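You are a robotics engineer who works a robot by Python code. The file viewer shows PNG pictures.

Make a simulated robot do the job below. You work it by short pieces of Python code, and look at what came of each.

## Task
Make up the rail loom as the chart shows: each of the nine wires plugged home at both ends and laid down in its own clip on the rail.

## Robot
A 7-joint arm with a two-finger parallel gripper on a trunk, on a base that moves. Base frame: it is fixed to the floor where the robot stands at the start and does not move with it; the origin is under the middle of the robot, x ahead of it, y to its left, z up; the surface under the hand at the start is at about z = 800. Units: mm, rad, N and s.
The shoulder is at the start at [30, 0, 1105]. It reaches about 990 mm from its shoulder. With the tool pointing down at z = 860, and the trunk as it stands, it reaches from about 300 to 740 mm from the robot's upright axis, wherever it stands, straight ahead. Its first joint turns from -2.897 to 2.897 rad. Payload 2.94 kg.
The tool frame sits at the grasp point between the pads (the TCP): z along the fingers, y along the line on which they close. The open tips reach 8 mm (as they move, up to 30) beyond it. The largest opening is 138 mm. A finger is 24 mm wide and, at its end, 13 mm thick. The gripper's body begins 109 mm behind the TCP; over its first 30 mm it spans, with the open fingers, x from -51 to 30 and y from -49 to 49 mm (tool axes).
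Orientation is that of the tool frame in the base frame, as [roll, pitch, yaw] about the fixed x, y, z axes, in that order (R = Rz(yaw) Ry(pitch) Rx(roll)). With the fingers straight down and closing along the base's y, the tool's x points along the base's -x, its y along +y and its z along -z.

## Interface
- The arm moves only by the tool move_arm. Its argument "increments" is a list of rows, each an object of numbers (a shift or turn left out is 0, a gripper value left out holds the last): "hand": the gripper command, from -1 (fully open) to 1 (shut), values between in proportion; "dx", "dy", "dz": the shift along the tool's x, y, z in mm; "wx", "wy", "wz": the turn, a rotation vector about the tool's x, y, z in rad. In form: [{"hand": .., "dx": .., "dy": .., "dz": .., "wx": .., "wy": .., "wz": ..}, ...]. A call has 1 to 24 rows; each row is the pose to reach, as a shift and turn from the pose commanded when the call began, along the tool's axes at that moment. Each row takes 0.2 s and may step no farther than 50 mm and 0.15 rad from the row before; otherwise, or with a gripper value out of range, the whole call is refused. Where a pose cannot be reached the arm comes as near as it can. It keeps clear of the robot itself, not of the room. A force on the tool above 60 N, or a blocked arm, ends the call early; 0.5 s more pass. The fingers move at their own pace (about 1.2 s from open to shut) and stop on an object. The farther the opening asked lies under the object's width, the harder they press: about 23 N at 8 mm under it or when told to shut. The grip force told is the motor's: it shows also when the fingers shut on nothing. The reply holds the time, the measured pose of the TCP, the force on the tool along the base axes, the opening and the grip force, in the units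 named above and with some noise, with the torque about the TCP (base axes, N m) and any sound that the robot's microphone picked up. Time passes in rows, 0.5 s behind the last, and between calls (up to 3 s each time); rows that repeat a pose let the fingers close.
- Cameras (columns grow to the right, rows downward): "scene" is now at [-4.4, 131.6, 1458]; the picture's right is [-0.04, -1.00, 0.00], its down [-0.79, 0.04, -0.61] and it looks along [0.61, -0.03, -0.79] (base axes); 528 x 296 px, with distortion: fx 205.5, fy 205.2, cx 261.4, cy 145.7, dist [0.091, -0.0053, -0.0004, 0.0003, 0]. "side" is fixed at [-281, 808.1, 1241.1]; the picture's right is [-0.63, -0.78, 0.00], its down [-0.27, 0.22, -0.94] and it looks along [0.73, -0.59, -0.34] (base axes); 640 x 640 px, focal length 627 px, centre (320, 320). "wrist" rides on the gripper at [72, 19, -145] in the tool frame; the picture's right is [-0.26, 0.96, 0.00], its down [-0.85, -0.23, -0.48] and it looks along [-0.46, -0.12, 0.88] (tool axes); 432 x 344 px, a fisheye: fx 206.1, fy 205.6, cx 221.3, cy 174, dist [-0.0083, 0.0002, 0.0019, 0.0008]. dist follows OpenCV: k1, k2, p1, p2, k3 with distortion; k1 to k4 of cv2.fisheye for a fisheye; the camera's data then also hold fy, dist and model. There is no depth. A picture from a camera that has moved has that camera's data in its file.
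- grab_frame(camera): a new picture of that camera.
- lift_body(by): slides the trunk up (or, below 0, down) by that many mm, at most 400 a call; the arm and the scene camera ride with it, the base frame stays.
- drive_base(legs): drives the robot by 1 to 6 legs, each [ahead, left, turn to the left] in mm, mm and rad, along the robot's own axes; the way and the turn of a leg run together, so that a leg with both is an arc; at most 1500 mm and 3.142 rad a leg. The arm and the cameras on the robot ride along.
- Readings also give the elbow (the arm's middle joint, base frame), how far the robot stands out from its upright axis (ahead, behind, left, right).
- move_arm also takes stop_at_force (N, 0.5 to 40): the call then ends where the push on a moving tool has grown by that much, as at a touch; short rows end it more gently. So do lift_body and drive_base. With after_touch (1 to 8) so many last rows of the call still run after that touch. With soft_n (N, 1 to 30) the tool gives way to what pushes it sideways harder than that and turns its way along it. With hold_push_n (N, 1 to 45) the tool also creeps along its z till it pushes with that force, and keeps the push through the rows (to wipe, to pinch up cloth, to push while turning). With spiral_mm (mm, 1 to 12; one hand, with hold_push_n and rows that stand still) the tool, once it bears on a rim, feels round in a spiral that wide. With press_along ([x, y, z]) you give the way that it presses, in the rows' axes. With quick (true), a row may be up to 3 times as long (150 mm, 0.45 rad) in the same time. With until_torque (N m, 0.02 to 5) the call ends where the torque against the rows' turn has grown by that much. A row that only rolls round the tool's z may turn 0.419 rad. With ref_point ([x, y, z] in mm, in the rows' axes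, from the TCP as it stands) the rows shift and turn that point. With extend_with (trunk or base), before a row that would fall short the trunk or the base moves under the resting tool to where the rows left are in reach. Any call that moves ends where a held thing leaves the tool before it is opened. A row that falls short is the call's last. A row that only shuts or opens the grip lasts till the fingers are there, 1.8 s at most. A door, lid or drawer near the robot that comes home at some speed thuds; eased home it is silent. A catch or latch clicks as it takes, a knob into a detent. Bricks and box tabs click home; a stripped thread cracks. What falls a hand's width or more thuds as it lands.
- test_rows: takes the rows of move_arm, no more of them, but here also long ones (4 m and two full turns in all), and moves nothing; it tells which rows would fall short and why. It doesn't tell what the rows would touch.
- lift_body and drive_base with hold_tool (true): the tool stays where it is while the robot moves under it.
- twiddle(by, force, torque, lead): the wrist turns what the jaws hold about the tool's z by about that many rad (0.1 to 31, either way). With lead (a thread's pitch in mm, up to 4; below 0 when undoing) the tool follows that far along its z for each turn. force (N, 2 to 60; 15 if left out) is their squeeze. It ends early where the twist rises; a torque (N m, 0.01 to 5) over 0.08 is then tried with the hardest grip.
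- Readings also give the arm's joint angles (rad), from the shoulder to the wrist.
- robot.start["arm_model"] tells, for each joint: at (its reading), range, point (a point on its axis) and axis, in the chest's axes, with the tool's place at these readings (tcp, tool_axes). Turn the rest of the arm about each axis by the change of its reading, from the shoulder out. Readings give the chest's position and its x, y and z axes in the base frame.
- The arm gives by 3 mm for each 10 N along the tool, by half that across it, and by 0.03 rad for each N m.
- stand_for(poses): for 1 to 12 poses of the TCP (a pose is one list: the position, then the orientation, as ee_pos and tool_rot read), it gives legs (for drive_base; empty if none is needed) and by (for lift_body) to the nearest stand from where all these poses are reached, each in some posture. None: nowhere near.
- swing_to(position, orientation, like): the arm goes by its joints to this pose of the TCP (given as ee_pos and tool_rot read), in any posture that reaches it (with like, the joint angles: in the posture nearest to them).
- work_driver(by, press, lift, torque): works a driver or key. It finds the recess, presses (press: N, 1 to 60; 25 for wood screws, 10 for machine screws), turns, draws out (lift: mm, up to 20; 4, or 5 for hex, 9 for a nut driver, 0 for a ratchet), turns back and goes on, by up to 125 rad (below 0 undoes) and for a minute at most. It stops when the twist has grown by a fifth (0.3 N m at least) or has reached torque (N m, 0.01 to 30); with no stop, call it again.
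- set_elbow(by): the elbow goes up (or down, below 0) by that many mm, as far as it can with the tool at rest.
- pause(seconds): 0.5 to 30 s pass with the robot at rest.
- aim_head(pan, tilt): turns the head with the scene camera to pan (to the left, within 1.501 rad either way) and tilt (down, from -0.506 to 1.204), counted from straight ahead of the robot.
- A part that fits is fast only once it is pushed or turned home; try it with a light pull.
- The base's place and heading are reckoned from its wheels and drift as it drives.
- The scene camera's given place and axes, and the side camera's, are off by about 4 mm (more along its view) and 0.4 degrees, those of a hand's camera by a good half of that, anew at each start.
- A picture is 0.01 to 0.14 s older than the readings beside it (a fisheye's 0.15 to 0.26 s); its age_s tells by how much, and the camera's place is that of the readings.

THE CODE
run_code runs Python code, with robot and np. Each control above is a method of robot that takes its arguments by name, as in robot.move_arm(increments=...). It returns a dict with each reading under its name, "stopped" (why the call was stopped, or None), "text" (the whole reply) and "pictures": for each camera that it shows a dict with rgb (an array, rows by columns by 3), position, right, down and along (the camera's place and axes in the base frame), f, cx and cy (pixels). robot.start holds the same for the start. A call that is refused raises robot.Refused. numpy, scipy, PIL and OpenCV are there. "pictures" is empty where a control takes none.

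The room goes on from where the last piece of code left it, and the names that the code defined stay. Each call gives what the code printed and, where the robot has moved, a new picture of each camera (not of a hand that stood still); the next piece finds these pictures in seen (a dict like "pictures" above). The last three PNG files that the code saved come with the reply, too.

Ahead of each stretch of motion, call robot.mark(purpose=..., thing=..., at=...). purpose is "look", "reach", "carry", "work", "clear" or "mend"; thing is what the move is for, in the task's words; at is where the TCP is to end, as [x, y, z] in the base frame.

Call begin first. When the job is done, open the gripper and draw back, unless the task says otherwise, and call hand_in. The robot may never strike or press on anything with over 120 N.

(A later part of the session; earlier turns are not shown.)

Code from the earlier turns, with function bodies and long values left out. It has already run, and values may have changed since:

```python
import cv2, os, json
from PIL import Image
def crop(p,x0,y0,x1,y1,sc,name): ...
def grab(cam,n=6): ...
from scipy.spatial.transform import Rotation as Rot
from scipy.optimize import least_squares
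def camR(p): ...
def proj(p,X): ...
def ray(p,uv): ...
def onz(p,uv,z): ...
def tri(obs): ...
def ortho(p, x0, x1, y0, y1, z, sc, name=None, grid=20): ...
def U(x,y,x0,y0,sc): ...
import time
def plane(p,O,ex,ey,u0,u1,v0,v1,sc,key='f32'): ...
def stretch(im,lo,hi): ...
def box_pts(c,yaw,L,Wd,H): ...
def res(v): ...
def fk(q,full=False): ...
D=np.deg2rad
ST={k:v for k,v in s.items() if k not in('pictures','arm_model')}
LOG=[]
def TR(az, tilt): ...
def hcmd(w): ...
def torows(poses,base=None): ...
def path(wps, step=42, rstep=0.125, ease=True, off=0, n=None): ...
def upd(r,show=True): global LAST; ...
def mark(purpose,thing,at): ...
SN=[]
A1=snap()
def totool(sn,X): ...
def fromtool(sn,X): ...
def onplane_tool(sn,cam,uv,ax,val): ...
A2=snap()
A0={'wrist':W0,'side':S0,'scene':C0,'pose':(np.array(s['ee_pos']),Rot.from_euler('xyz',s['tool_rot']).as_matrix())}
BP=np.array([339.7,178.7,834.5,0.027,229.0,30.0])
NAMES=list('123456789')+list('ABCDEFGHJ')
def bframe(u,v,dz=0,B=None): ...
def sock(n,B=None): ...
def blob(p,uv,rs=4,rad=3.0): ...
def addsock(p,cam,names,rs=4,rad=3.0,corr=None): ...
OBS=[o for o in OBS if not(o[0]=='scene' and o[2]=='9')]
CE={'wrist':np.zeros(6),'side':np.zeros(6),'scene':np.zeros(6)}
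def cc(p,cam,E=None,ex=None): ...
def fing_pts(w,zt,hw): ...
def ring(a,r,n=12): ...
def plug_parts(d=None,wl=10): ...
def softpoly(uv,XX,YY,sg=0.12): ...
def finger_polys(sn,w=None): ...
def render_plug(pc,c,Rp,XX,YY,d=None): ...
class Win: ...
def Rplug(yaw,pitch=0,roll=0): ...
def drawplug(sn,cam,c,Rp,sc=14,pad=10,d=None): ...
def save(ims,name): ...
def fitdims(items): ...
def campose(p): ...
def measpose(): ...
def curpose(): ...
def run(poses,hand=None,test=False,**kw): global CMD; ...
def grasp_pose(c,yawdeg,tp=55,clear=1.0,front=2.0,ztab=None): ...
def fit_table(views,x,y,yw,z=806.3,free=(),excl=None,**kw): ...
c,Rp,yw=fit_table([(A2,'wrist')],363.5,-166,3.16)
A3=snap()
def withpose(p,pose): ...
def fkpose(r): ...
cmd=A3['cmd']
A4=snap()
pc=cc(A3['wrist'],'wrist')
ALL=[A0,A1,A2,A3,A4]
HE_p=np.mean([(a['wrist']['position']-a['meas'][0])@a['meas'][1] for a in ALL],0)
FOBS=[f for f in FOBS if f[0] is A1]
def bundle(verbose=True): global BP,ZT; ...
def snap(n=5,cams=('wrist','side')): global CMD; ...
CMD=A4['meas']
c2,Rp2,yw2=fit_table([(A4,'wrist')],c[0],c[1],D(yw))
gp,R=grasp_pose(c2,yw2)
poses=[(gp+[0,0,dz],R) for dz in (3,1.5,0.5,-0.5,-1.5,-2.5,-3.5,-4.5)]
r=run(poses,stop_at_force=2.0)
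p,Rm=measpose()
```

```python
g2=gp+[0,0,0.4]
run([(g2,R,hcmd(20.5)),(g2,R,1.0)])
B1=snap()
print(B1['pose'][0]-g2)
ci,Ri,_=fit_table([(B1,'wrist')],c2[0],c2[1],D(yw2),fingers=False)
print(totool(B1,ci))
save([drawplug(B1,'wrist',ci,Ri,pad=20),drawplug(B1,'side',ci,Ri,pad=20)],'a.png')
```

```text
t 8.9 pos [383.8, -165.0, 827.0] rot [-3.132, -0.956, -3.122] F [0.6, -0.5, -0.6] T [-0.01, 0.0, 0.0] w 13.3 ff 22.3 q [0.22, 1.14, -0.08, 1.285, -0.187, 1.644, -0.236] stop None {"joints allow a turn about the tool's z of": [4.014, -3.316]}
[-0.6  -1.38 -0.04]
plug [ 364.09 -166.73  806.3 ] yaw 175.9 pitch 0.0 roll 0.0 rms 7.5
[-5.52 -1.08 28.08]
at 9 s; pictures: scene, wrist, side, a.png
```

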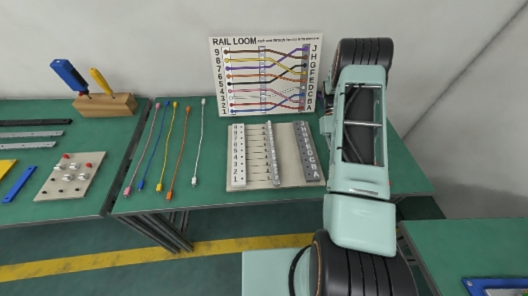

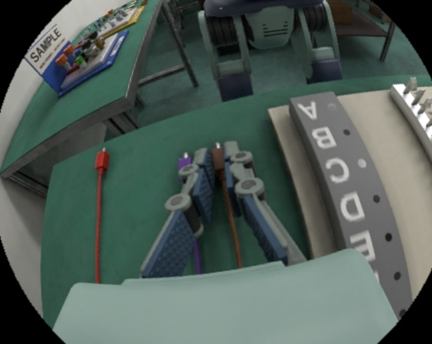

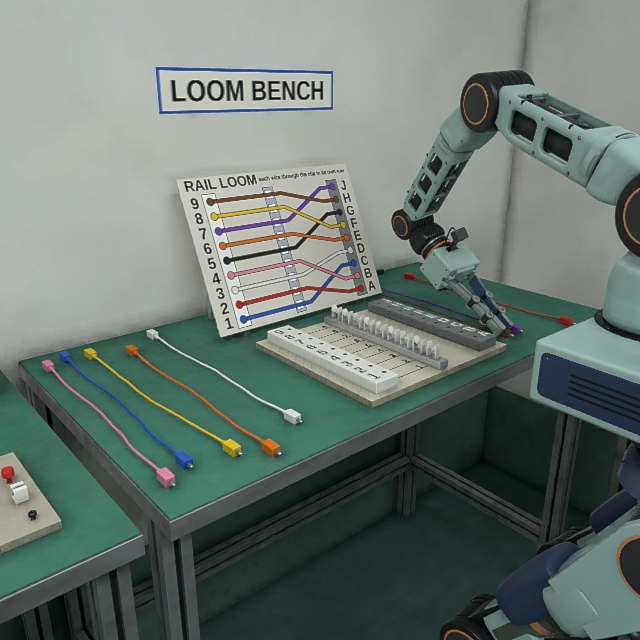

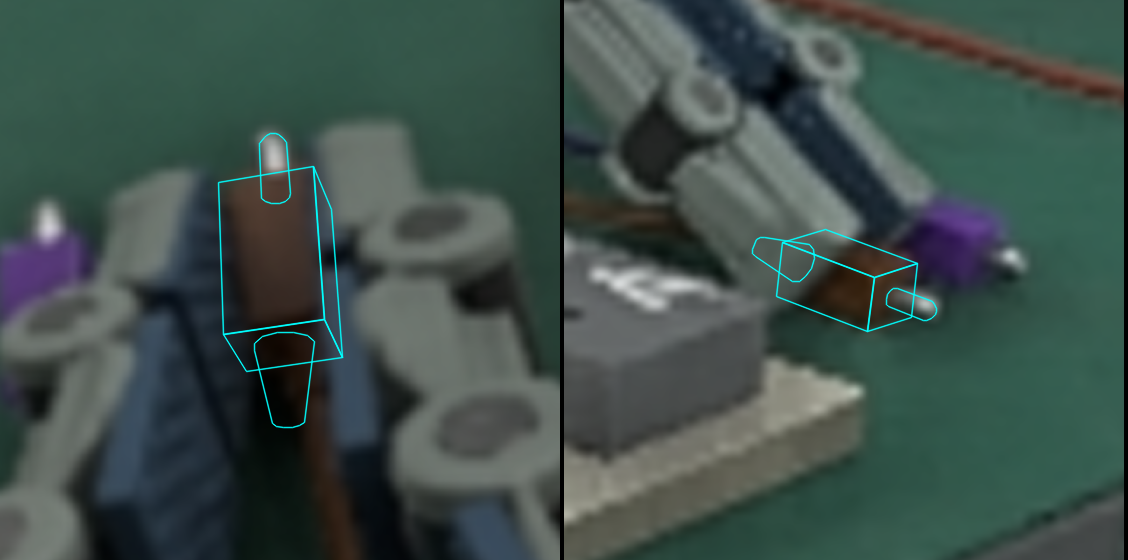

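```python
mark('carry','brown wire',[350,-175,1060])
run(path([(g2+[-3,0,30],R),([352,-172,1060],TR(181,45))]),hand=1.0)
B2=snap(cams=('wrist','side','scene'))
crop(B2['side'],360,100,640,380,4,'a.png')
crop(B2['wrist'],0,0,432,344,3,'b.png')
```

```text
t 10.8 pos [352.5, -174.3, 1061.8] rot [-3.14, -0.79, -3.123] F [0.0, 0.4, -1.1] T [0.01, 0.02, -0.05] w 13.3 ff 22.8 q [0.246, 0.562, -0.106, 1.515, -0.215, 1.808, -0.344] stop None {"joints allow a turn about the tool's z of": [4.363, -3.142]}
at 11 s; pictures: scene, wrist, side, a.png, b.png
```

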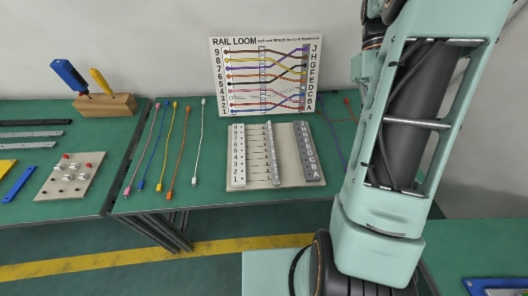

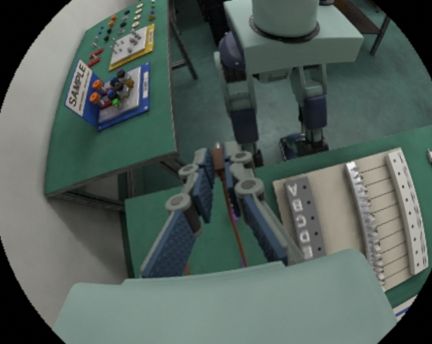

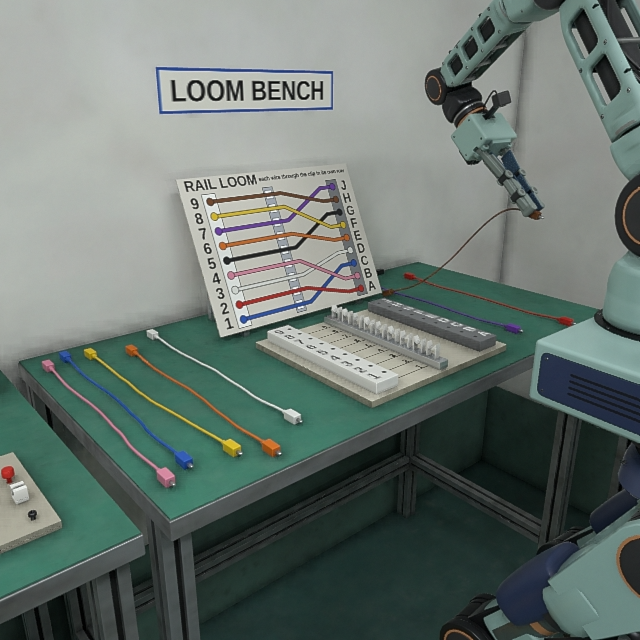

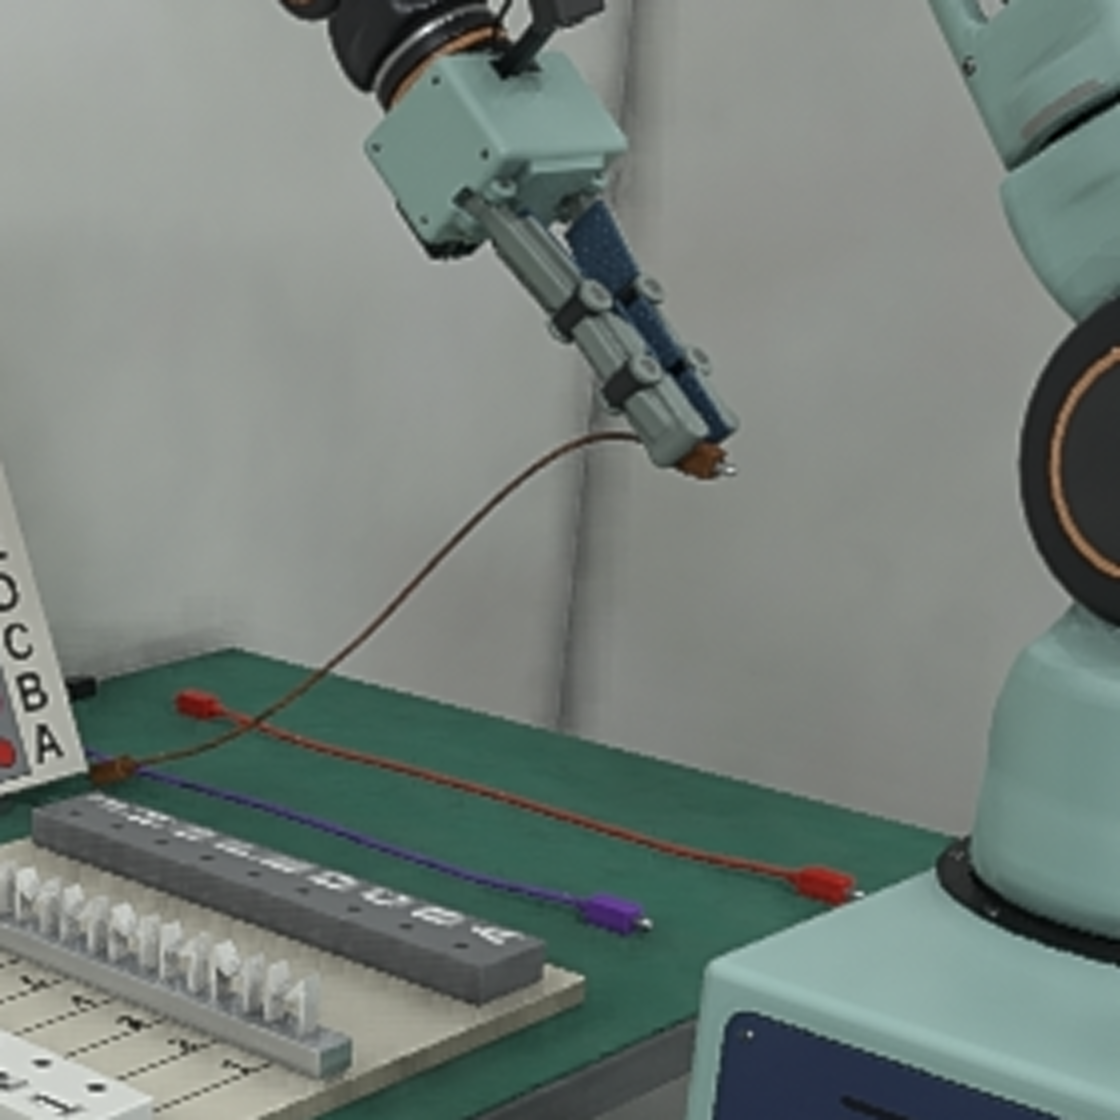

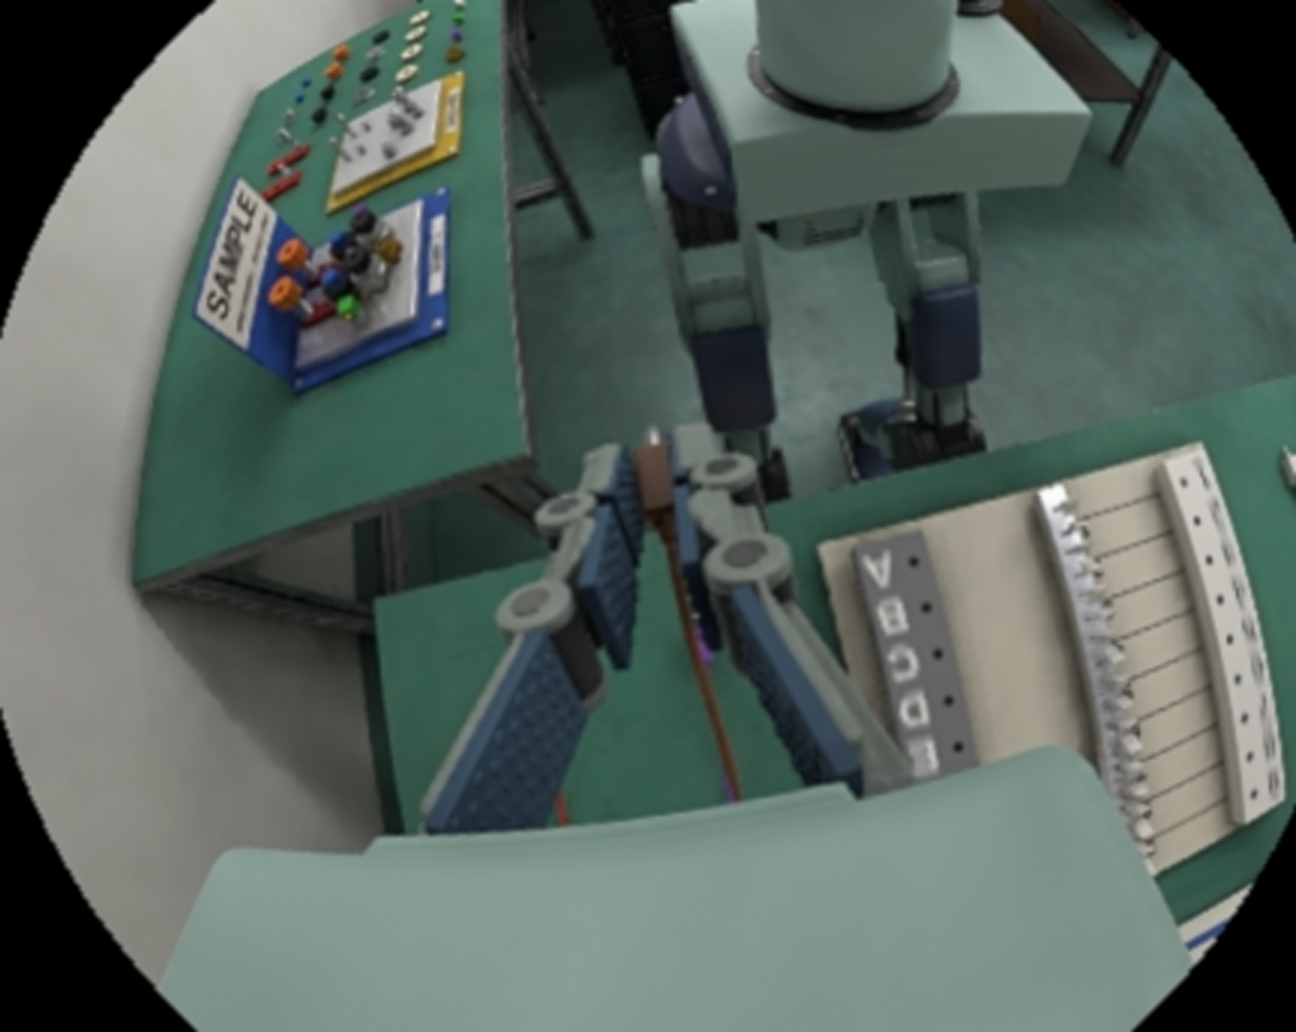

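```python
sc_=cc(B2['side'],'side')
uvs=[(640,440),(612,435),(585,441),(555,455),(520,480),(480,515),(440,556),(400,600),(360,640),(320,675),(280,706),(250,727),(215,745),(175,757),(140,765)]
pl=fromtool(B2,[-5.5,0,28]); far=onz(sc_,U(112,771,360,100,4),807); print(pl,far)
nrm=np.cross(far-pl,[0,0,1]); nrm/=np.linalg.norm(nrm); e1=(far-pl)*[1,1,0]; e1/=np.linalg.norm(e1)
d=ray(sc_,[U(*u,360,100,4) for u in uvs]); t=((pl-sc_['position'])@nrm)/(d@nrm); Wp=sc_['position']+d*t[:,None]
xy=np.stack([(Wp-pl)@e1,Wp[:,2]-pl[2]],1); print(xy.T)
def elast(Lg,H,V,m0,th0=D(10),Ltot=395,n=200):
    x,z,th,k=11*np.cos(th0),11*np.sin(th0),th0,m0; ds=Ltot/n; out=[]
    for i in range(n):
        s_=i*ds; Vs=V-s_   # downward load beyond s, in mm of wire
        k+=ds*(Vs*np.cos(th)+H*np.sin(th))/Lg**3
        th+=k*ds; x+=np.cos(th)*ds; z+=np.sin(th)*ds; out.append((x,z,th,k))
    return np.array(out)
def f(v):
    e=elast(v[0],v[1],v[2],v[3]/1000); return np.array([np.min(np.hypot(*(e[:,:2]-q).T)) for q in xy])
best=None
for Lg in (70,90,110,130):
    for H in (50,150):
        r=least_squares(f,[Lg,H,300,-20],x_scale=[10,30,30,2])
        print(r.x,np.sqrt(np.mean(r.fun**2)))
crop(B2['scene'],300,70,400,150,10,'a.png')
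```

```text
[ 336.48 -174.64 1038.19] [ 680.16 -168.47  807.  ]
[[  28.38   42.9    56.58   71.7    89.36  109.89  130.89  152.57  175.34  199.28  224.36  243.94  267.78  296.35  322.33]
 [   1.87    2.09   -2.55  -11.14  -25.45  -45.38  -68.98  -95.01 -120.06 -143.53 -165.81 -181.87 -197.61 -211.35 -222.36]]
[130.34  66.61 380.96 -16.42] 1.2687907308309225
[127.22  23.99 331.35 -16.07] 1.202123043155928
[ 71.37 146.78 289.15 -24.65] 63.57505715518727
[128.56  62.06 370.07 -16.52] 1.270078966089577
[124.52 -10.49 290.81 -15.74] 1.1890782715660484
[125.18 -21.54 283.48 -15.52] 1.1880729688529512
[123.87 -20.8  279.3  -15.62] 1.1964646032701014
[-114.89 1229.04  969.97    1.11] 22.52244492924726
at 11 s; pictures: a.png
```

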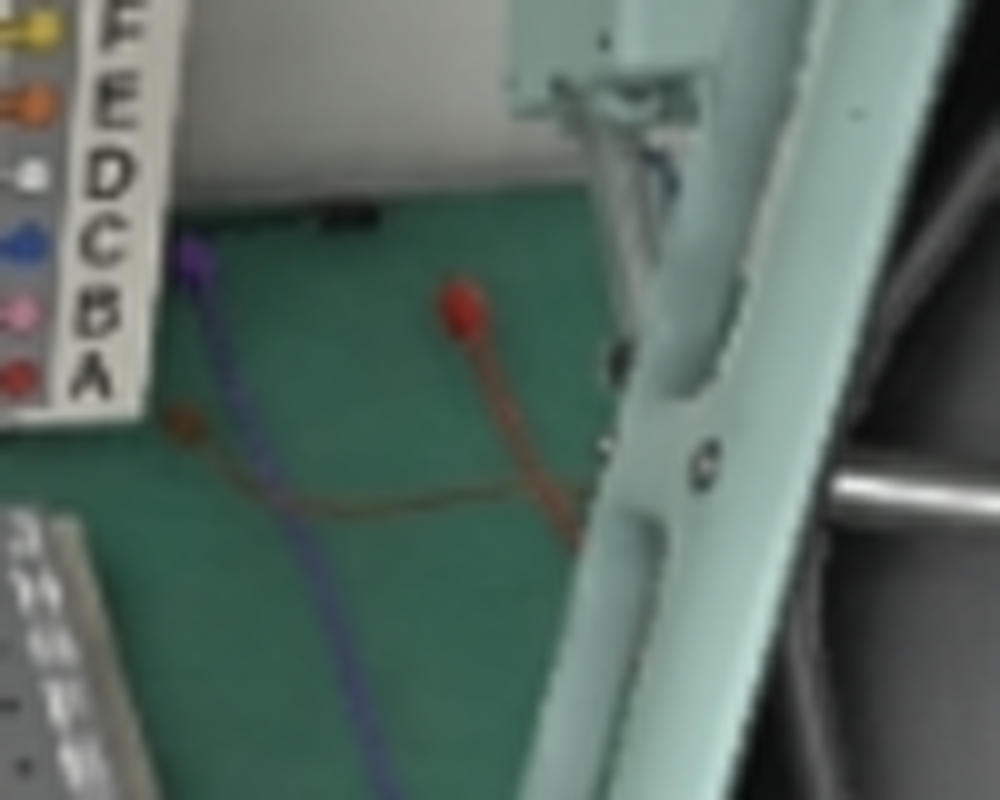

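```python
import shutil; print(shutil.which('gcc'),shutil.which('cc'),os.cpu_count())
import copy
PAR=dict(Lg=127.,gj=0.7,Wp=180.,mu=0.7,L=397.,N=22)
def bbox(u0,u1,v0,v1,z0,z1):
    c=bframe((u0+u1)/2,(v0+v1)/2); c[2]=(z0+z1)/2
    return (c,Rot.from_euler('z',BP[3]).as_matrix(),np.array([abs(u1-u0),abs(v1-v0),z1-z0])/2)
def env_boxes():
    B=[(np.array([546,72,700.]),Rot.from_euler('z',0.028).as_matrix(),np.array([277,518,100.])),
       bbox(-30,272,55,-285,790,812.5),bbox(-18,258,38,-13,800,832.5),bbox(-18,258,-217,-268,800,832.5),bbox(-22,262,-106,-124,800,824),bbox(-10,250,-110,-120,800,849)]
    a=np.array([660.4,279,816.]); b=np.array([668.8,-139,816.]); t=np.array([785,283,1089.])
    ey=(a-b)/np.linalg.norm(a-b); ez=t-a; ez-=ey*(ez@ey); h=np.linalg.norm(ez); ez/=h; ex=np.cross(ey,ez)
    B.append(((a+b)/2+ez*h/2+ex*2,np.stack([ex,ey,ez],1),np.array([2,209,h/2])))
    return B
def sdbox(X,b):
    c,R,h=b; q=(X-c)@R; d=np.abs(q)-h; o=np.maximum(d,0); no=np.linalg.norm(o,axis=1); mx=d.max(1)
    n=np.where((no>0)[:,None],o/np.maximum(no,1e-9)[:,None],np.eye(3)[d.argmax(1)])*np.sign(q)
    return np.where(no>0,no,mx),n@R.T
def sdchain(X,C):
    a=C[:-1]; ab=C[1:]-a; t=np.clip(np.einsum('ijk,jk->ij',X[:,None]-a,ab)/(ab*ab).sum(1),0,1)
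    v=X[:,None]-(a+t[...,None]*ab); dd=np.linalg.norm(v,axis=2); j=dd.argmin(1); i=np.arange(len(X))
    return dd[i,j]-2.0,v[i,j]/np.maximum(dd[i,j],1e-9)[:,None]
def skew(v):
    S=np.zeros(v.shape[:-1]+(3,3)); S[...,0,1]=-v[...,2]; S[...,0,2]=v[...,1]; S[...,1,0]=v[...,2]; S[...,1,2]=-v[...,0]; S[...,2,0]=-v[...,1]; S[...,2,1]=v[...,0]; return S
FLIP=np.diag([-1.,-1,1])
class Rod:
    # bodies 0..N-1 are wire segments, body N is plug 2; the root is plug 1 (centre c, axes Rp with x toward its pin)
    def __init__(s_,c,Rp,**kw):
        s_.P=dict(PAR,**kw); N=s_.N=s_.P['N']; s_.l=s_.P['L']/N; s_.c=np.array(c,float); s_.Rp=Rp; s_.R=np.repeat((Rp@FLIP)[None],N+1,0)
        loc=[];bi=[];rad=[]
        for i in range(N):
            for f in (1/3,2/3,1): loc.append([s_.l*f,0,0]); bi.append(i); rad.append(2.)
        for x in (1,22):
            for y in (-5.6,5.6):
                for z in (-5.3,5.3): loc.append([x,y,z]); bi.append(N); rad.append(1.)
        loc.append([31,0,0]); bi.append(N); rad.append(2.); loc.append([11.4,0,0]); bi.append(N); rad.append(6.)
        s_.loc=np.array(loc); s_.bi=np.array(bi); s_.rad=np.array(rad); s_.wt=np.where(s_.bi<N,s_.l/3,0.); s_.wt[-1]=s_.P['Wp']
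        s_.boxes=env_boxes(); s_.chains=[]; s_.pins=[]; s_.end=None; s_.extra=[]
    def nodes(s_,R=None):
        R=s_.R if R is None else R
        return s_.c-11.4*s_.Rp[:,0]+np.vstack([[0,0,0],np.cumsum(R[:-1,:,0]*s_.l,0)])
    def pts(s_,R=None):
        R=s_.R if R is None else R; return s_.nodes(R)[s_.bi]+np.einsum('nij,nj->ni',R[s_.bi],s_.loc)
    def plug2(s_): return s_.nodes()[-1]+11.4*s_.R[-1][:,0],s_.R[-1]
    def dist(s_,X):
        ds=[sdbox(X,b) for b in s_.boxes+s_.extra]+[sdchain(X,C) for C in s_.chains]
        d=np.array([a for a,b in ds]); j=d.argmin(0); i=np.arange(len(X)); return d[j,i]-s_.rad,np.array([b for a,b in ds])[j,i]
    def solve(s_,Xprev,Rprev,iters=25):
        N=s_.N; EI=s_.P['Lg']**3; K=np.tile(np.array([s_.P['gj'],1,1])*EI/s_.l,(N+1,1)); K[0]*=2; K[-1]*=2; kc=600.; mu=s_.P['mu']; kp=3000.; kr=3e6; visc=0.004
        Nf=getattr(s_,'Nf',np.zeros(len(s_.bi)))
        def ev(R,Nf,nn=None):
            X=s_.pts(R); Rq=np.concatenate([(s_.Rp@FLIP)[None],R]); th=Rot.from_matrix(np.einsum('nji,njk->nik',Rq[:-1],Rq[1:])).as_rotvec()
            d,n=s_.dist(X); pen=np.maximum(-d,0); dx=X-Xprev; m=n if nn is None else nn; dt=dx-m*(dx*m).sum(1)[:,None]; sl=np.sqrt((dt*dt).sum(1)+0.04)
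            E=.5*(K*th*th).sum()+s_.wt@X[:,2]+.5*kc*(pen**2).sum()+mu*(Nf*sl).sum()+.5*visc*(dx*dx).sum()
            for i,tg,M in s_.pins: e=M@(X[i]-tg); E+=.5*kp*e@e
            if s_.end is not None:
                e=X[-1]-s_.end[0]; w=Rot.from_matrix(R[-1]@s_.end[1].T).as_rotvec(); E+=.5*kp*e@e+.5*kr*w@w
            return E,X,th,Rq,d,n,pen,dx,dt,sl
        lam=1e3
        for it in range(iters):
            E,X,th,Rq,d,n,pen,dx,dt,sl=ev(s_.R,Nf)
            if it>0 and it%3==0: Nf=0.5*Nf+0.5*np.minimum(kc*pen,1500); E=ev(s_.R,Nf)[0]
            nd=s_.nodes(); J=np.zeros((len(X),3,N+1,3))
            arm=np.where((np.arange(N+1)[None]<s_.bi[:,None])[...,None],(s_.R[:,:,0]*s_.l)[None],0); arm[np.arange(len(X)),s_.bi]=X-nd[s_.bi]
            J=-skew(arm).transpose(0,2,1,3).reshape(len(X),3,-1)
            F=-kc*pen[:,None]*n+(mu*Nf/sl)[:,None]*dt+visc*dx; F[:,2]+=s_.wt
            nnT=n[:,:,None]*n[:,None,:]; Hx=(kc*(d<0.05))[:,None,None]*nnT+(mu*Nf/sl)[:,None,None]*(np.eye(3)-nnT)+visc*np.eye(3)
            for i,tg,M in s_.pins: F[i]+=kp*M.T@M@(X[i]-tg); Hx[i]+=kp*M.T@M
            if s_.end is not None: F[-1]+=kp*(X[-1]-s_.end[0]); Hx[-1]+=kp*np.eye(3)
            Jf=J.reshape(-1,3*(N+1)); g=Jf.T@F.ravel(); H=Jf.T@(Hx@J).reshape(Jf.shape)
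            A=np.zeros((N+1,3,N+1,3)); Ji=np.eye(3)-.5*skew(th)+skew(th)@skew(th)/12; Bm=Ji@Rq[:-1].transpose(0,2,1); i=np.arange(N+1)
            A[i,:,i,:]=Bm; A[i[1:],:,i[:-1],:]=-Bm[1:]; A=A.reshape(3*(N+1),-1); g+=A.T@(K*th).ravel(); H+=A.T@(K.ravel()[:,None]*A)
            if s_.end is not None: g[-3:]+=kr*Rot.from_matrix(s_.R[-1]@s_.end[1].T).as_rotvec(); H[-3:,-3:]+=kr*np.eye(3)
            st=-np.linalg.solve(H+lam*np.eye(len(g)),g); mv=np.abs(Jf@st).max(); a=min(1,4/max(mv,1e-9)) if it>0 else min(1,12/max(mv,1e-9))
            for k in range(7):
                Rn=Rot.from_rotvec(a*st.reshape(-1,3)).as_matrix()@s_.R
                if ev(Rn,Nf,n)[0]<E: s_.R=Rn; break
                a*=0.4
            if mv<0.03 and it>6: break
        s_.Nf=Nf; s_.th=th; s_.E=E
    def step(s_,c=None,Rp=None,iters=22):
        X=s_.pts(); Rv=s_.R.copy()
        if c is not None: s_.c=np.array(c,float); s_.Rp=Rp
        s_.solve(X,Rv,iters)
    def follow(s_,poses,ds=4.,da=0.05,end=False,tr=None):
        for c,Rp in poses:
            c0,R0_=(s_.end if end else (s_.c.copy(),s_.Rp.copy())); w=Rot.from_matrix(Rp@R0_.T).as_rotvec()
            n=int(max(1,np.ceil(max(np.linalg.norm(c-c0)/ds,np.linalg.norm(w)/da))))
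            for k in range(1,n+1):
                ck=c0+(c-c0)*k/n; Rk=Rot.from_rotvec(w*k/n).as_matrix()@R0_
                if end: s_.end=(ck,Rk); s_.step()
                else: s_.step(ck,Rk)
            if tr is not None: tr.append(s_.line())
    def line(s_):
        c,R=s_.plug2(); return np.vstack([s_.c+11.4*s_.Rp[:,0],s_.nodes(),c+21*R[:,0]])
    def info(s_):
        c,R=s_.plug2(); y,p,r=Rot.from_matrix(R).as_euler('ZYX',degrees=True)
        return 'plug2 %s yaw %.0f nose-down %.0f roll %.0f top %.0f twist %.0f'%(c.round(0),y,p,r,s_.nodes()[:,2].max(),np.rad2deg(s_.th[:,0].sum()))
def views(lines,name='a.png',cols=None):
    W=np.full((900,1500,3),255,np.uint8)
    T=[lambda X:np.stack([(620-X[:,1])*0.9,(860-X[:,0])*0.9],1),lambda X:np.stack([(620-X[:,1])*0.9,890-(X[:,2]-790)*0.9],1),lambda X:np.stack([980+(X[:,0]-250)*0.85,500-(X[:,2]-790)*0.85],1)]
    for t in T:
        for c,R,h in env_boxes():
            V=np.array([c+R@(h*[i,j,k]) for i in(-1,1) for j in(-1,1) for k in(-1,1)]); V[:,2]=np.maximum(V[:,2],790)
            cv2.polylines(W,[cv2.convexHull(t(V).astype(np.int32))],True,(150,150,150),1)
        for n in NAMES: cv2.circle(W,tuple(int(v) for v in t(sock(n)[None])[0]),2,(0,0,0),-1)
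        for i,L in enumerate(lines):
            col=cols[i] if cols else tuple(int(v) for v in cv2.applyColorMap(np.uint8([[255*i/max(1,len(lines)-1)]]),cv2.COLORMAP_JET)[0,0][::-1])
            u=t(L).astype(np.int32); cv2.polylines(W,[u],False,col,1,cv2.LINE_AA); cv2.line(W,tuple(map(int,u[-2])),tuple(map(int,u[-1])),col,4); cv2.line(W,tuple(map(int,u[0])),tuple(map(int,u[1])),col,4)
    Image.fromarray(W).save(name)
def overlay(sn,cam,lines,box,sc,name=None):
    im=cv2.resize(sn[cam]['rgb'][box[1]:box[3],box[0]:box[2]],None,fx=sc,fy=sc,interpolation=cv2.INTER_CUBIC); pc=cc(sn[cam],cam)
    for L in lines:
        u=(proj(pc,L)-box[:2]+.5)*sc-.5
        for q in u: cv2.circle(im,(int(round(q[0])),int(round(q[1]))),2,(0,255,255),-1)
    if name: Image.fromarray(im).save(name)
    return im
# plug in the hand
def inhand(tp): return np.array([[np.cos(D(tp)),0,np.sin(D(tp))],[0,-1,0],[np.sin(D(tp)),0,-np.cos(D(tp))]]).T
GC=totool(B1,c2)*[1,0,1]; GR=B1['pose'][1].T@Rplug(D(181.3)); print(GC,GR,inhand(55))
GR=inhand(55)
def held(poses): return [(p+R@GC,R@GR) for p,R,*_ in poses]
t0=time.time()
rod=Rod(c2,Rplug(D(181.3)))
for i in range(6): rod.step()
print(rod.info(),time.time()-t0)
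rod.follow(held([(g2+[-3,0,30],R),B2['pose']])); print(rod.info(),time.time()-t0)
overlay(B2,'side',[rod.line()],(360,170,600,330),6,'a.png');
```

```text
None None 2
[-5.47  0.   28.13] [[ 0.58 -0.    0.82]
 [ 0.   -1.   -0.01]
 [ 0.82  0.01 -0.58]] [[ 0.57  0.    0.82]
 [ 0.   -1.    0.  ]
 [ 0.82  0.   -0.57]]
plug2 [ 783. -155.  806.] yaw 1 nose-down -2 roll 0 top 806 twist 0 0.27716660499572754
plug2 [ 674. -159.  810.] yaw 3 nose-down 25 roll 0 top 1040 twist -1 3.691568374633789
at 11 s; pictures: a.png
```

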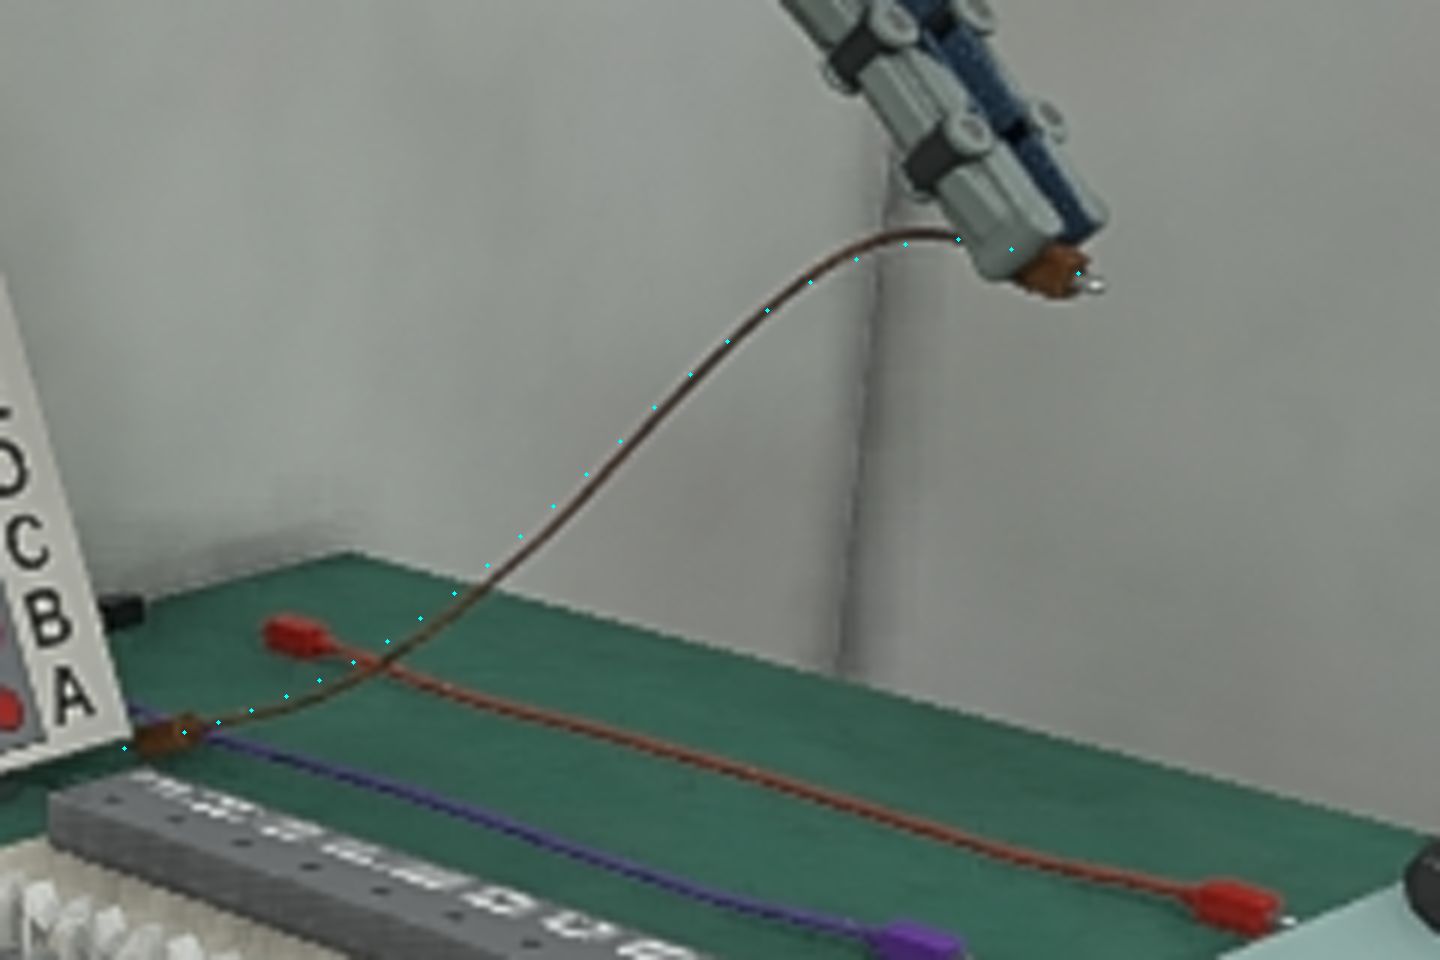

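```python
obsuv=np.array([U(*u,360,100,4) for u in uvs+[(112,771)]])
def curve_err(L,pc,uv):
    u=proj(pc,L); u3=np.c_[u,np.zeros(len(u))]; return sdchain(np.c_[uv,np.zeros(len(uv))],u3)[0]+2
for kw in [dict(),dict(mu=0.3),dict(Lg=110),dict(Lg=110,mu=0.3),dict(Lg=110,mu=0.3,Wp=300),dict(Lg=100,mu=0.4,Wp=100),dict(Lg=115,mu=0.3,Wp=80),dict(Lg=127,mu=0.2,Wp=400)]:
    rod=Rod(c2,Rplug(D(181.3)),**kw)
    for i in range(4): rod.step()
    rod.follow(held([(g2+[-3,0,30],R),B2['pose']]),ds=8); e=curve_err(rod.line(),sc_,obsuv); print(kw,rod.info(),e.round(1))
cf,Rf,_=fit_table([(B2,'side'),(B2,'scene')],672,-162,0,z=809,free=('z','pitch'),fingers=False)
save([drawplug(B2,'side',cf,Rf),drawplug(B2,'scene',cf,Rf)],'a.png')
```

```text
{} plug2 [ 674. -159.  810.] yaw 3 nose-down 25 roll 0 top 1040 twist -1 [0.2 1.6 1.7 1.2 0.2 0.7 1.5 2.5 2.8 2.8 2.9 3.2 2.9 1.6 0.6 0.1]
{'mu': 0.3} plug2 [ 673. -160.  810.] yaw 3 nose-down 23 roll 0 top 1040 twist -1 [0.2 1.5 1.5 1.  0.  0.7 1.3 1.8 1.8 1.6 1.5 1.9 1.7 0.7 0.  0.2]
{'Lg': 110} plug2 [ 670. -159.  809.] yaw 3 nose-down 17 roll 0 top 1040 twist -1 [0.2 2.6 3.3 3.6 3.7 4.  4.2 4.1 4.3 4.4 4.1 3.3 2.7 2.6 1.9 1. ]
{'Lg': 110, 'mu': 0.3} plug2 [ 665. -159.  808.] yaw 3 nose-down 12 roll 0 top 1040 twist -1 [0.2 2.5 3.3 3.7 4.1 4.9 5.9 6.7 7.7 8.5 8.5 7.5 6.3 5.1 3.4 1.8]
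{'Lg': 110, 'mu': 0.3, 'Wp': 300} plug2 [ 666. -159.  808.] yaw 3 nose-down 12 roll 0 top 1040 twist -1 [0.2 2.6 3.4 3.8 4.2 4.9 5.7 6.3 7.1 7.8 7.8 6.9 5.9 5.  3.4 1.7]
{'Lg': 100, 'mu': 0.4, 'Wp': 100} plug2 [ 658. -159.  807.] yaw 3 nose-down 6 roll 0 top 1040 twist -1 [ 0.5  3.3  4.5  5.5  6.7  8.5 10.4 12.1 13.9 15.2 15.  13.5 11.   8.   4.9  2.3]
{'Lg': 115, 'mu': 0.3, 'Wp': 80} plug2 [ 668. -160.  809.] yaw 3 nose-down 16 roll 0 top 1040 twist -1 [0.  2.1 2.6 2.8 2.7 3.1 3.7 4.1 4.9 5.5 5.4 4.6 3.7 3.2 2.3 1.3]
{'Lg': 127, 'mu': 0.2, 'Wp': 400} plug2 [ 671. -160.  809.] yaw 3 nose-down 21 roll 0 top 1040 twist -1 [0.2 1.6 1.7 1.3 0.5 0.1 0.5 0.8 0.6 0.2 0.1 0.4 0.3 0.5 0.8 0.7]
plug [ 668.06 -154.46  813.05] yaw 42.4 pitch 18.2 roll 0.0 rms 10.4
at 11 s; pictures: a.png
```

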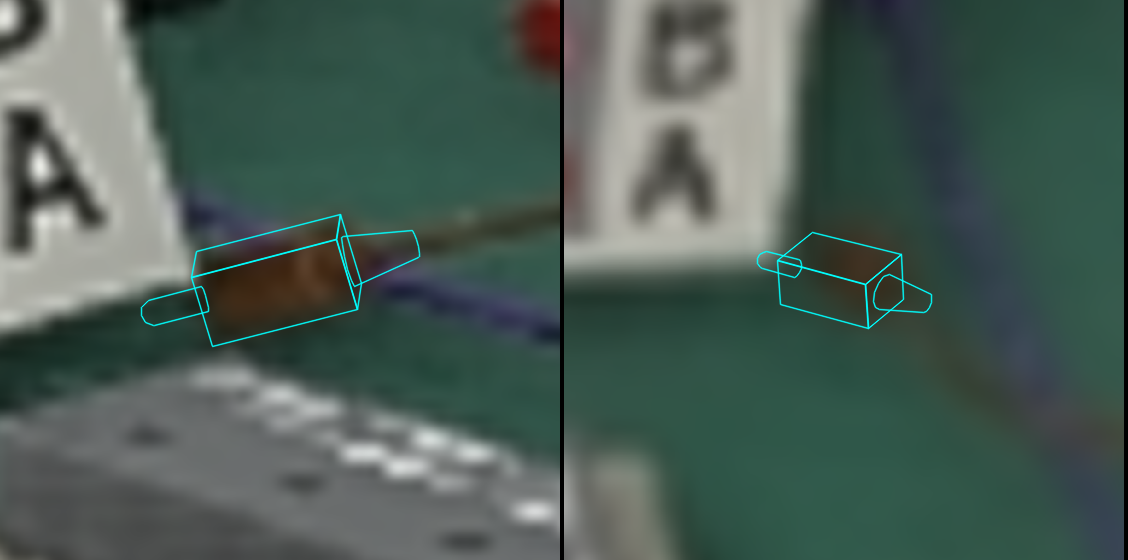

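```python
PAR.update(Lg=130.,mu=0.35,Wp=220.)
rod0=Rod(c2,Rplug(D(181.3)))
for i in range(4): rod0.step()
rod0.follow(held([(g2+[-3,0,30],R),B2['pose']]),ds=8); print(rod0.info(),curve_err(rod0.line(),sc_,obsuv).round(1))
YB=np.rad2deg(BP[3])
def ins_pose(n,h,az=None,ti=35,gc=None):
    # tool pose with the plug's front face h above socket n
    az=(90+YB if str(n) in '123456789' else -90+YB) if az is None else az
    Rr=TR(az,-ti); return sock(n)+[0,0,11.4+h]-Rr@(GC if gc is None else gc),Rr
for wps in ([([335,-60,1130],TR(160,40)),([450,110,1040],TR(115,10)),ins_pose(9,60),ins_pose(9,20)],
            [([300,-100,1150],TR(170,45)),([430,150,1020],TR(120,20)),ins_pose(9,60),ins_pose(9,20)]):
    pp=path(wps); print(len(pp),run(pp,test=True))
    rod=copy.deepcopy(rod0); tr=[]; rod.follow(held(pp+[ins_pose(9,0)]),ds=8,tr=tr); print(rod.info())
    views(tr[::2]+tr[-1:],'a.png' if wps[0][0][0]==335 else 'b.png')
```

```text
plug2 [ 673. -160.  810.] yaw 3 nose-down 24 roll 0 top 1041 twist -1 [0.3 1.4 1.3 0.7 0.4 1.3 2.1 2.9 3.  2.8 2.7 2.9 2.5 1.3 0.4 0.1]
20 every row is in reach
plug2 [ 603. -154.  810.] yaw -85 nose-down 24 roll -0 top 931 twist 0
22 every row is in reach
plug2 [ 545. -154.  810.] yaw -100 nose-down 24 roll 0 top 930 twist -2
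at 11 s; pictures: scene, wrist, side, a.png, b.png
```

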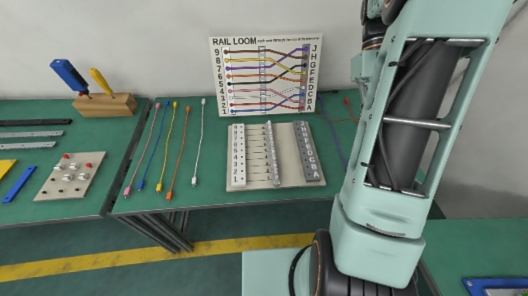

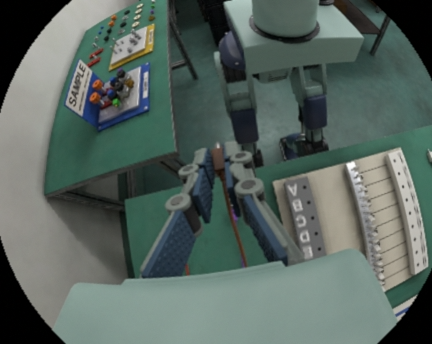

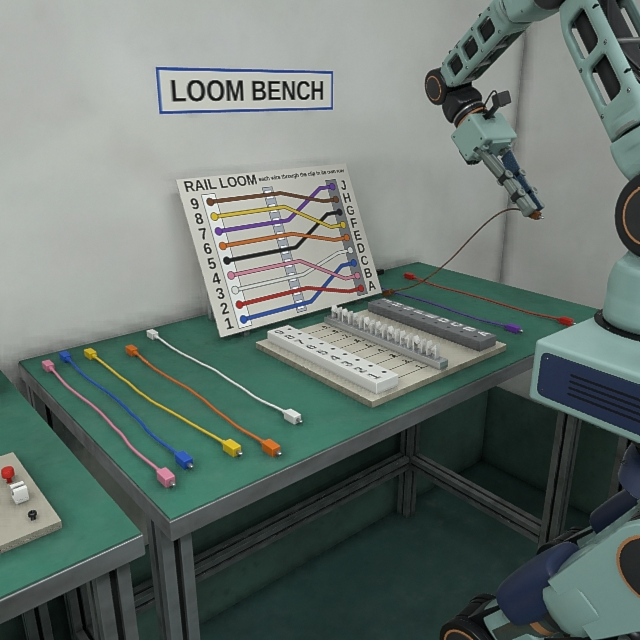

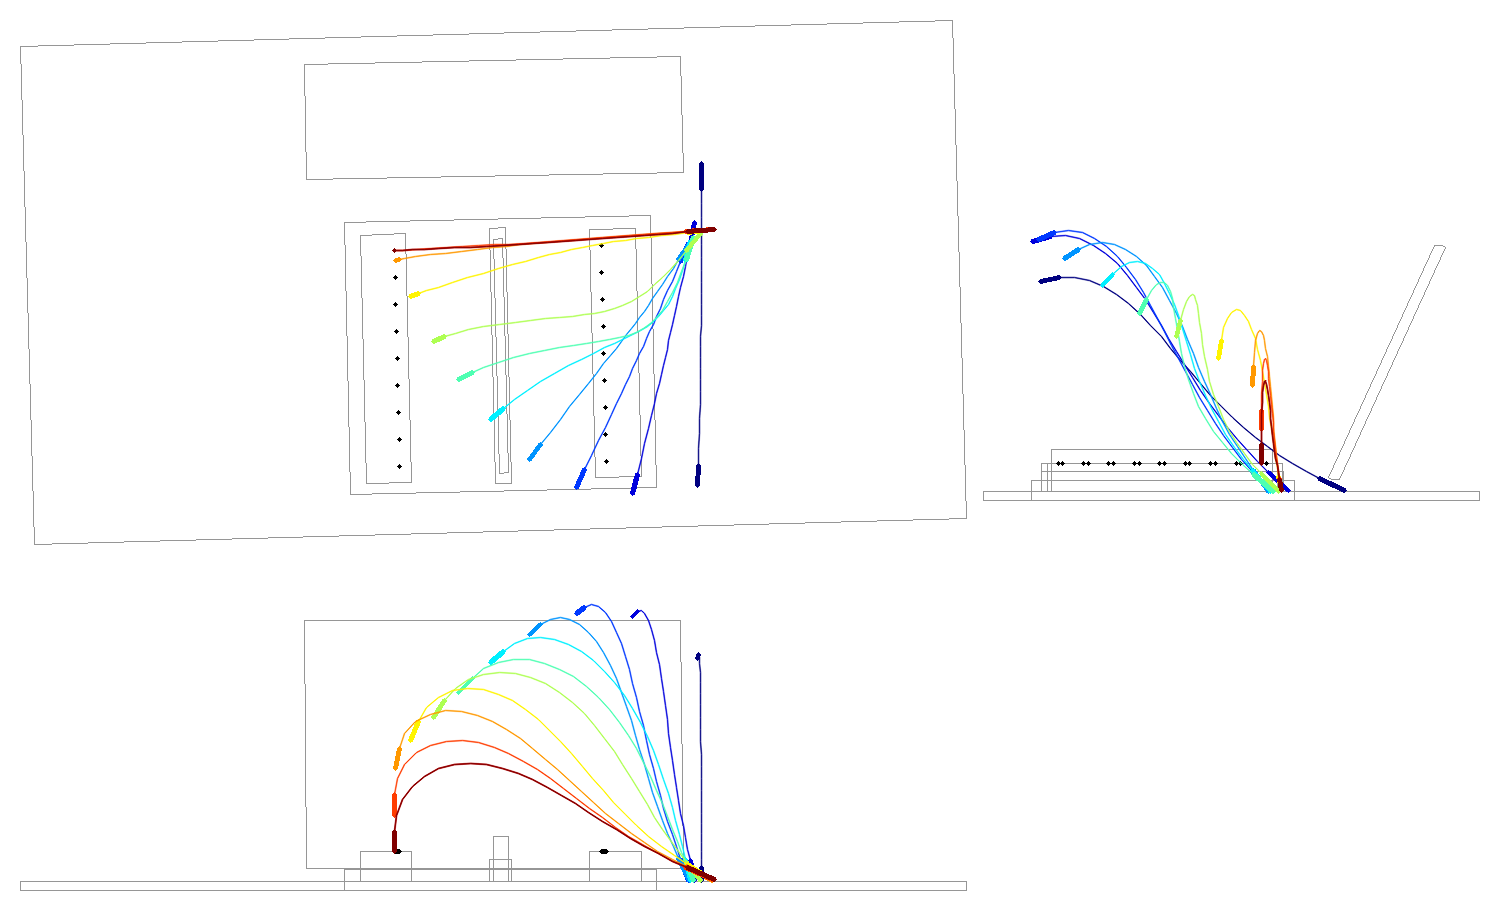

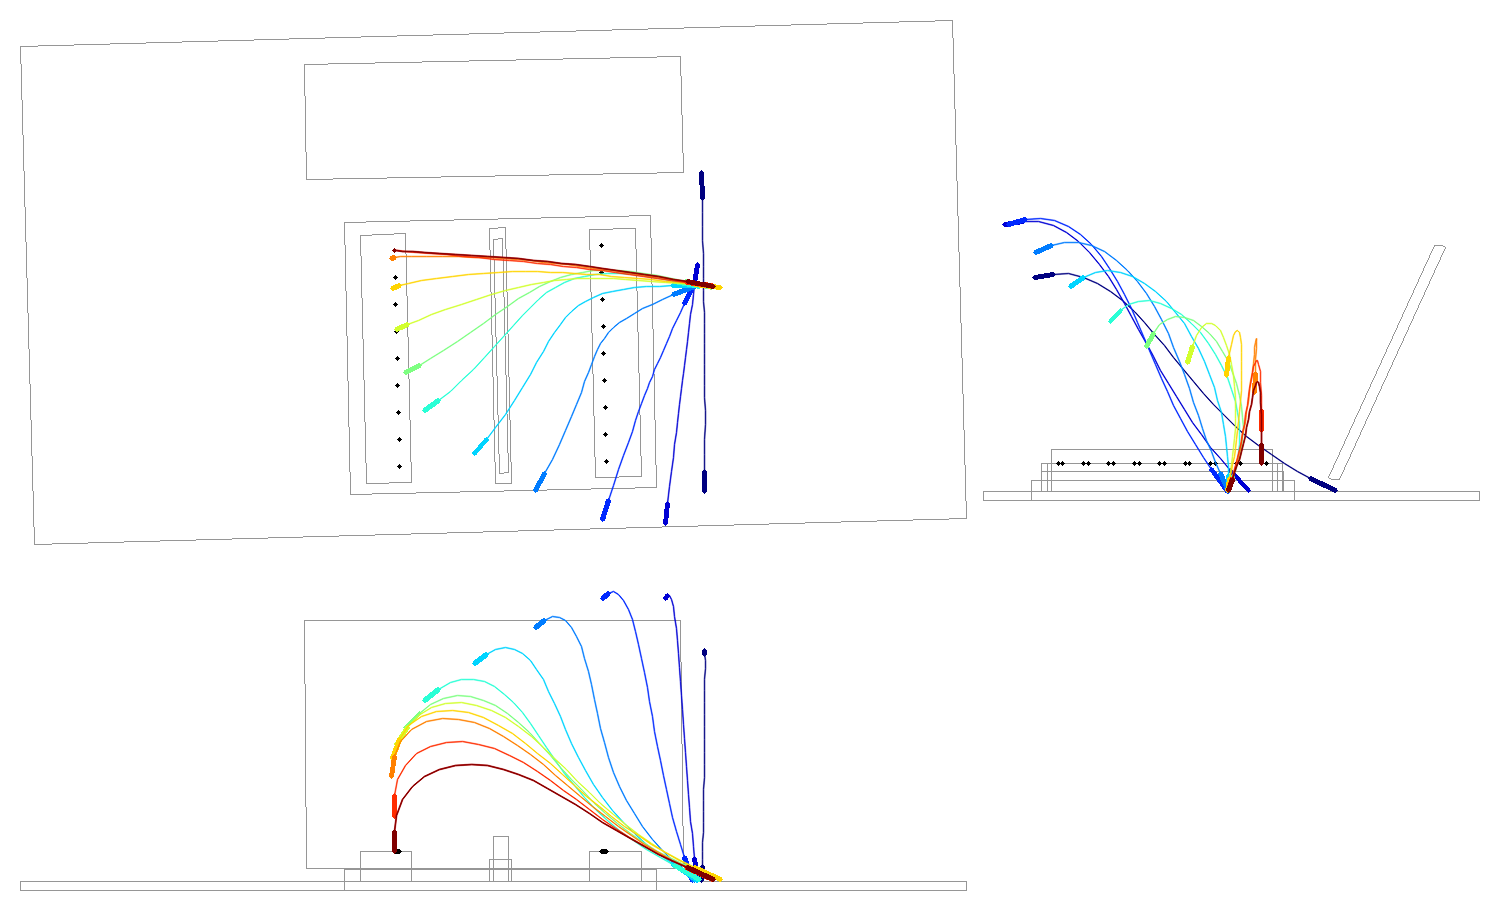

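```python
def plugR(az): # pin down, 'up' face toward az
    h=np.array([np.cos(D(az)),np.sin(D(az)),0]); x=np.array([0,0,-1.]); return np.stack([x,np.cross(h,x),h],1)
def arch(k,m,az2=-90,**kw):
    rod=Rod(sock(k)+[0,0,11.4],plugR(90+YB),**kw); N=rod.N
    for i in range(N+1): rod.R[i]=Rot.from_rotvec(np.array([np.cos(BP[3]),np.sin(BP[3]),0])*np.pi*min((i+.5)/N,1)).as_matrix()@rod.Rp@FLIP
    rod.end=rod.plug2(); rod.follow([(sock(m)+[0,0,11.4],plugR(az2+YB))],end=True)
    for i in range(8): rod.step()
    return rod
def clip(k,z=0): c=bframe((k-1)*30,-BP[4]/2); c[2]=z; return c
def press_sim(rod,k,zend=838,verbose=False):
    rod.boxes=rod.boxes[:-2]+rod.boxes[-1:]
    X=rod.pts(); i=int(np.argmin(np.abs(X[:66,1]-clip(k)[1]))); p0=X[i].copy(); out=[]
    for f in np.linspace(0,1,36)[1:]:
        tg=p0+(clip(k,zend)-p0)*f; rod.pins=[(i,tg,np.eye(3))]; rod.step(); out.append(3000*(rod.pts()[i]-tg))
    if verbose: print(np.array(out)[::5].round(0).T)
    for j in range(12):
        X=rod.pts(); i=int(np.argmin(np.abs(X[:66,1]-clip(k)[1]))); rod.pins=[(i,clip(k,zend),np.diag([1,0.,1]))]; rod.step()
    return rod
L=[];C=[]
for k,m,az in ((9,'H',-90),(5,'G',-110),(2,'A',-135)):
    a=arch(k,m,az); L.append(a.line()); print(k,m,a.info(),a.nodes()[11]); press_sim(a,k,verbose=True); L.append(a.line()); print(a.info())
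views(L,'a.png')
```

```text
9 H plug2 [557. -49. 846.] yaw -97 nose-down 90 roll -8 top 991 twist -15 [569.19  66.99 990.93]
[[  -1.   22.   72.  111.  142.  160.  165.]
 [  -4.  -12.  -17.  -16.   -2.   32.   79.]
 [ 315. 1110. 1342. 1145.  907.  698.  562.]]
plug2 [557. -49. 845.] yaw -64 nose-down 89 roll 24 top 903 twist 163
5 G plug2 [527. -50. 846.] yaw -71 nose-down 90 roll 38 top 989 twist 49 [494.13  65.18 988.65]
[[   3.  -36. -114. -182. -240. -285. -319.]
 [  -9.  -30.  -50.  -64.  -58.  -22.   36.]
 [ 302. 1055. 1204. 1039.  830.  654.  552.]]
plug2 [527. -50. 845.] yaw -102 nose-down 89 roll 7 top 901 twist -113
2 A plug2 [347. -54. 846.] yaw -93 nose-down 90 roll 41 top 991 twist 30 [359.62  61.98 990.93]
[[  -1.   21.   65.   96.  110.  104.   83.]
 [  -5.  -14.  -26.  -51.  -93. -149. -206.]
 [ 315. 1106. 1294. 1109.  879.  678.  550.]]
plug2 [347. -54. 846.] yaw 170 nose-down 89 roll -56 top 906 twist -143
at 11 s; pictures: a.png
```

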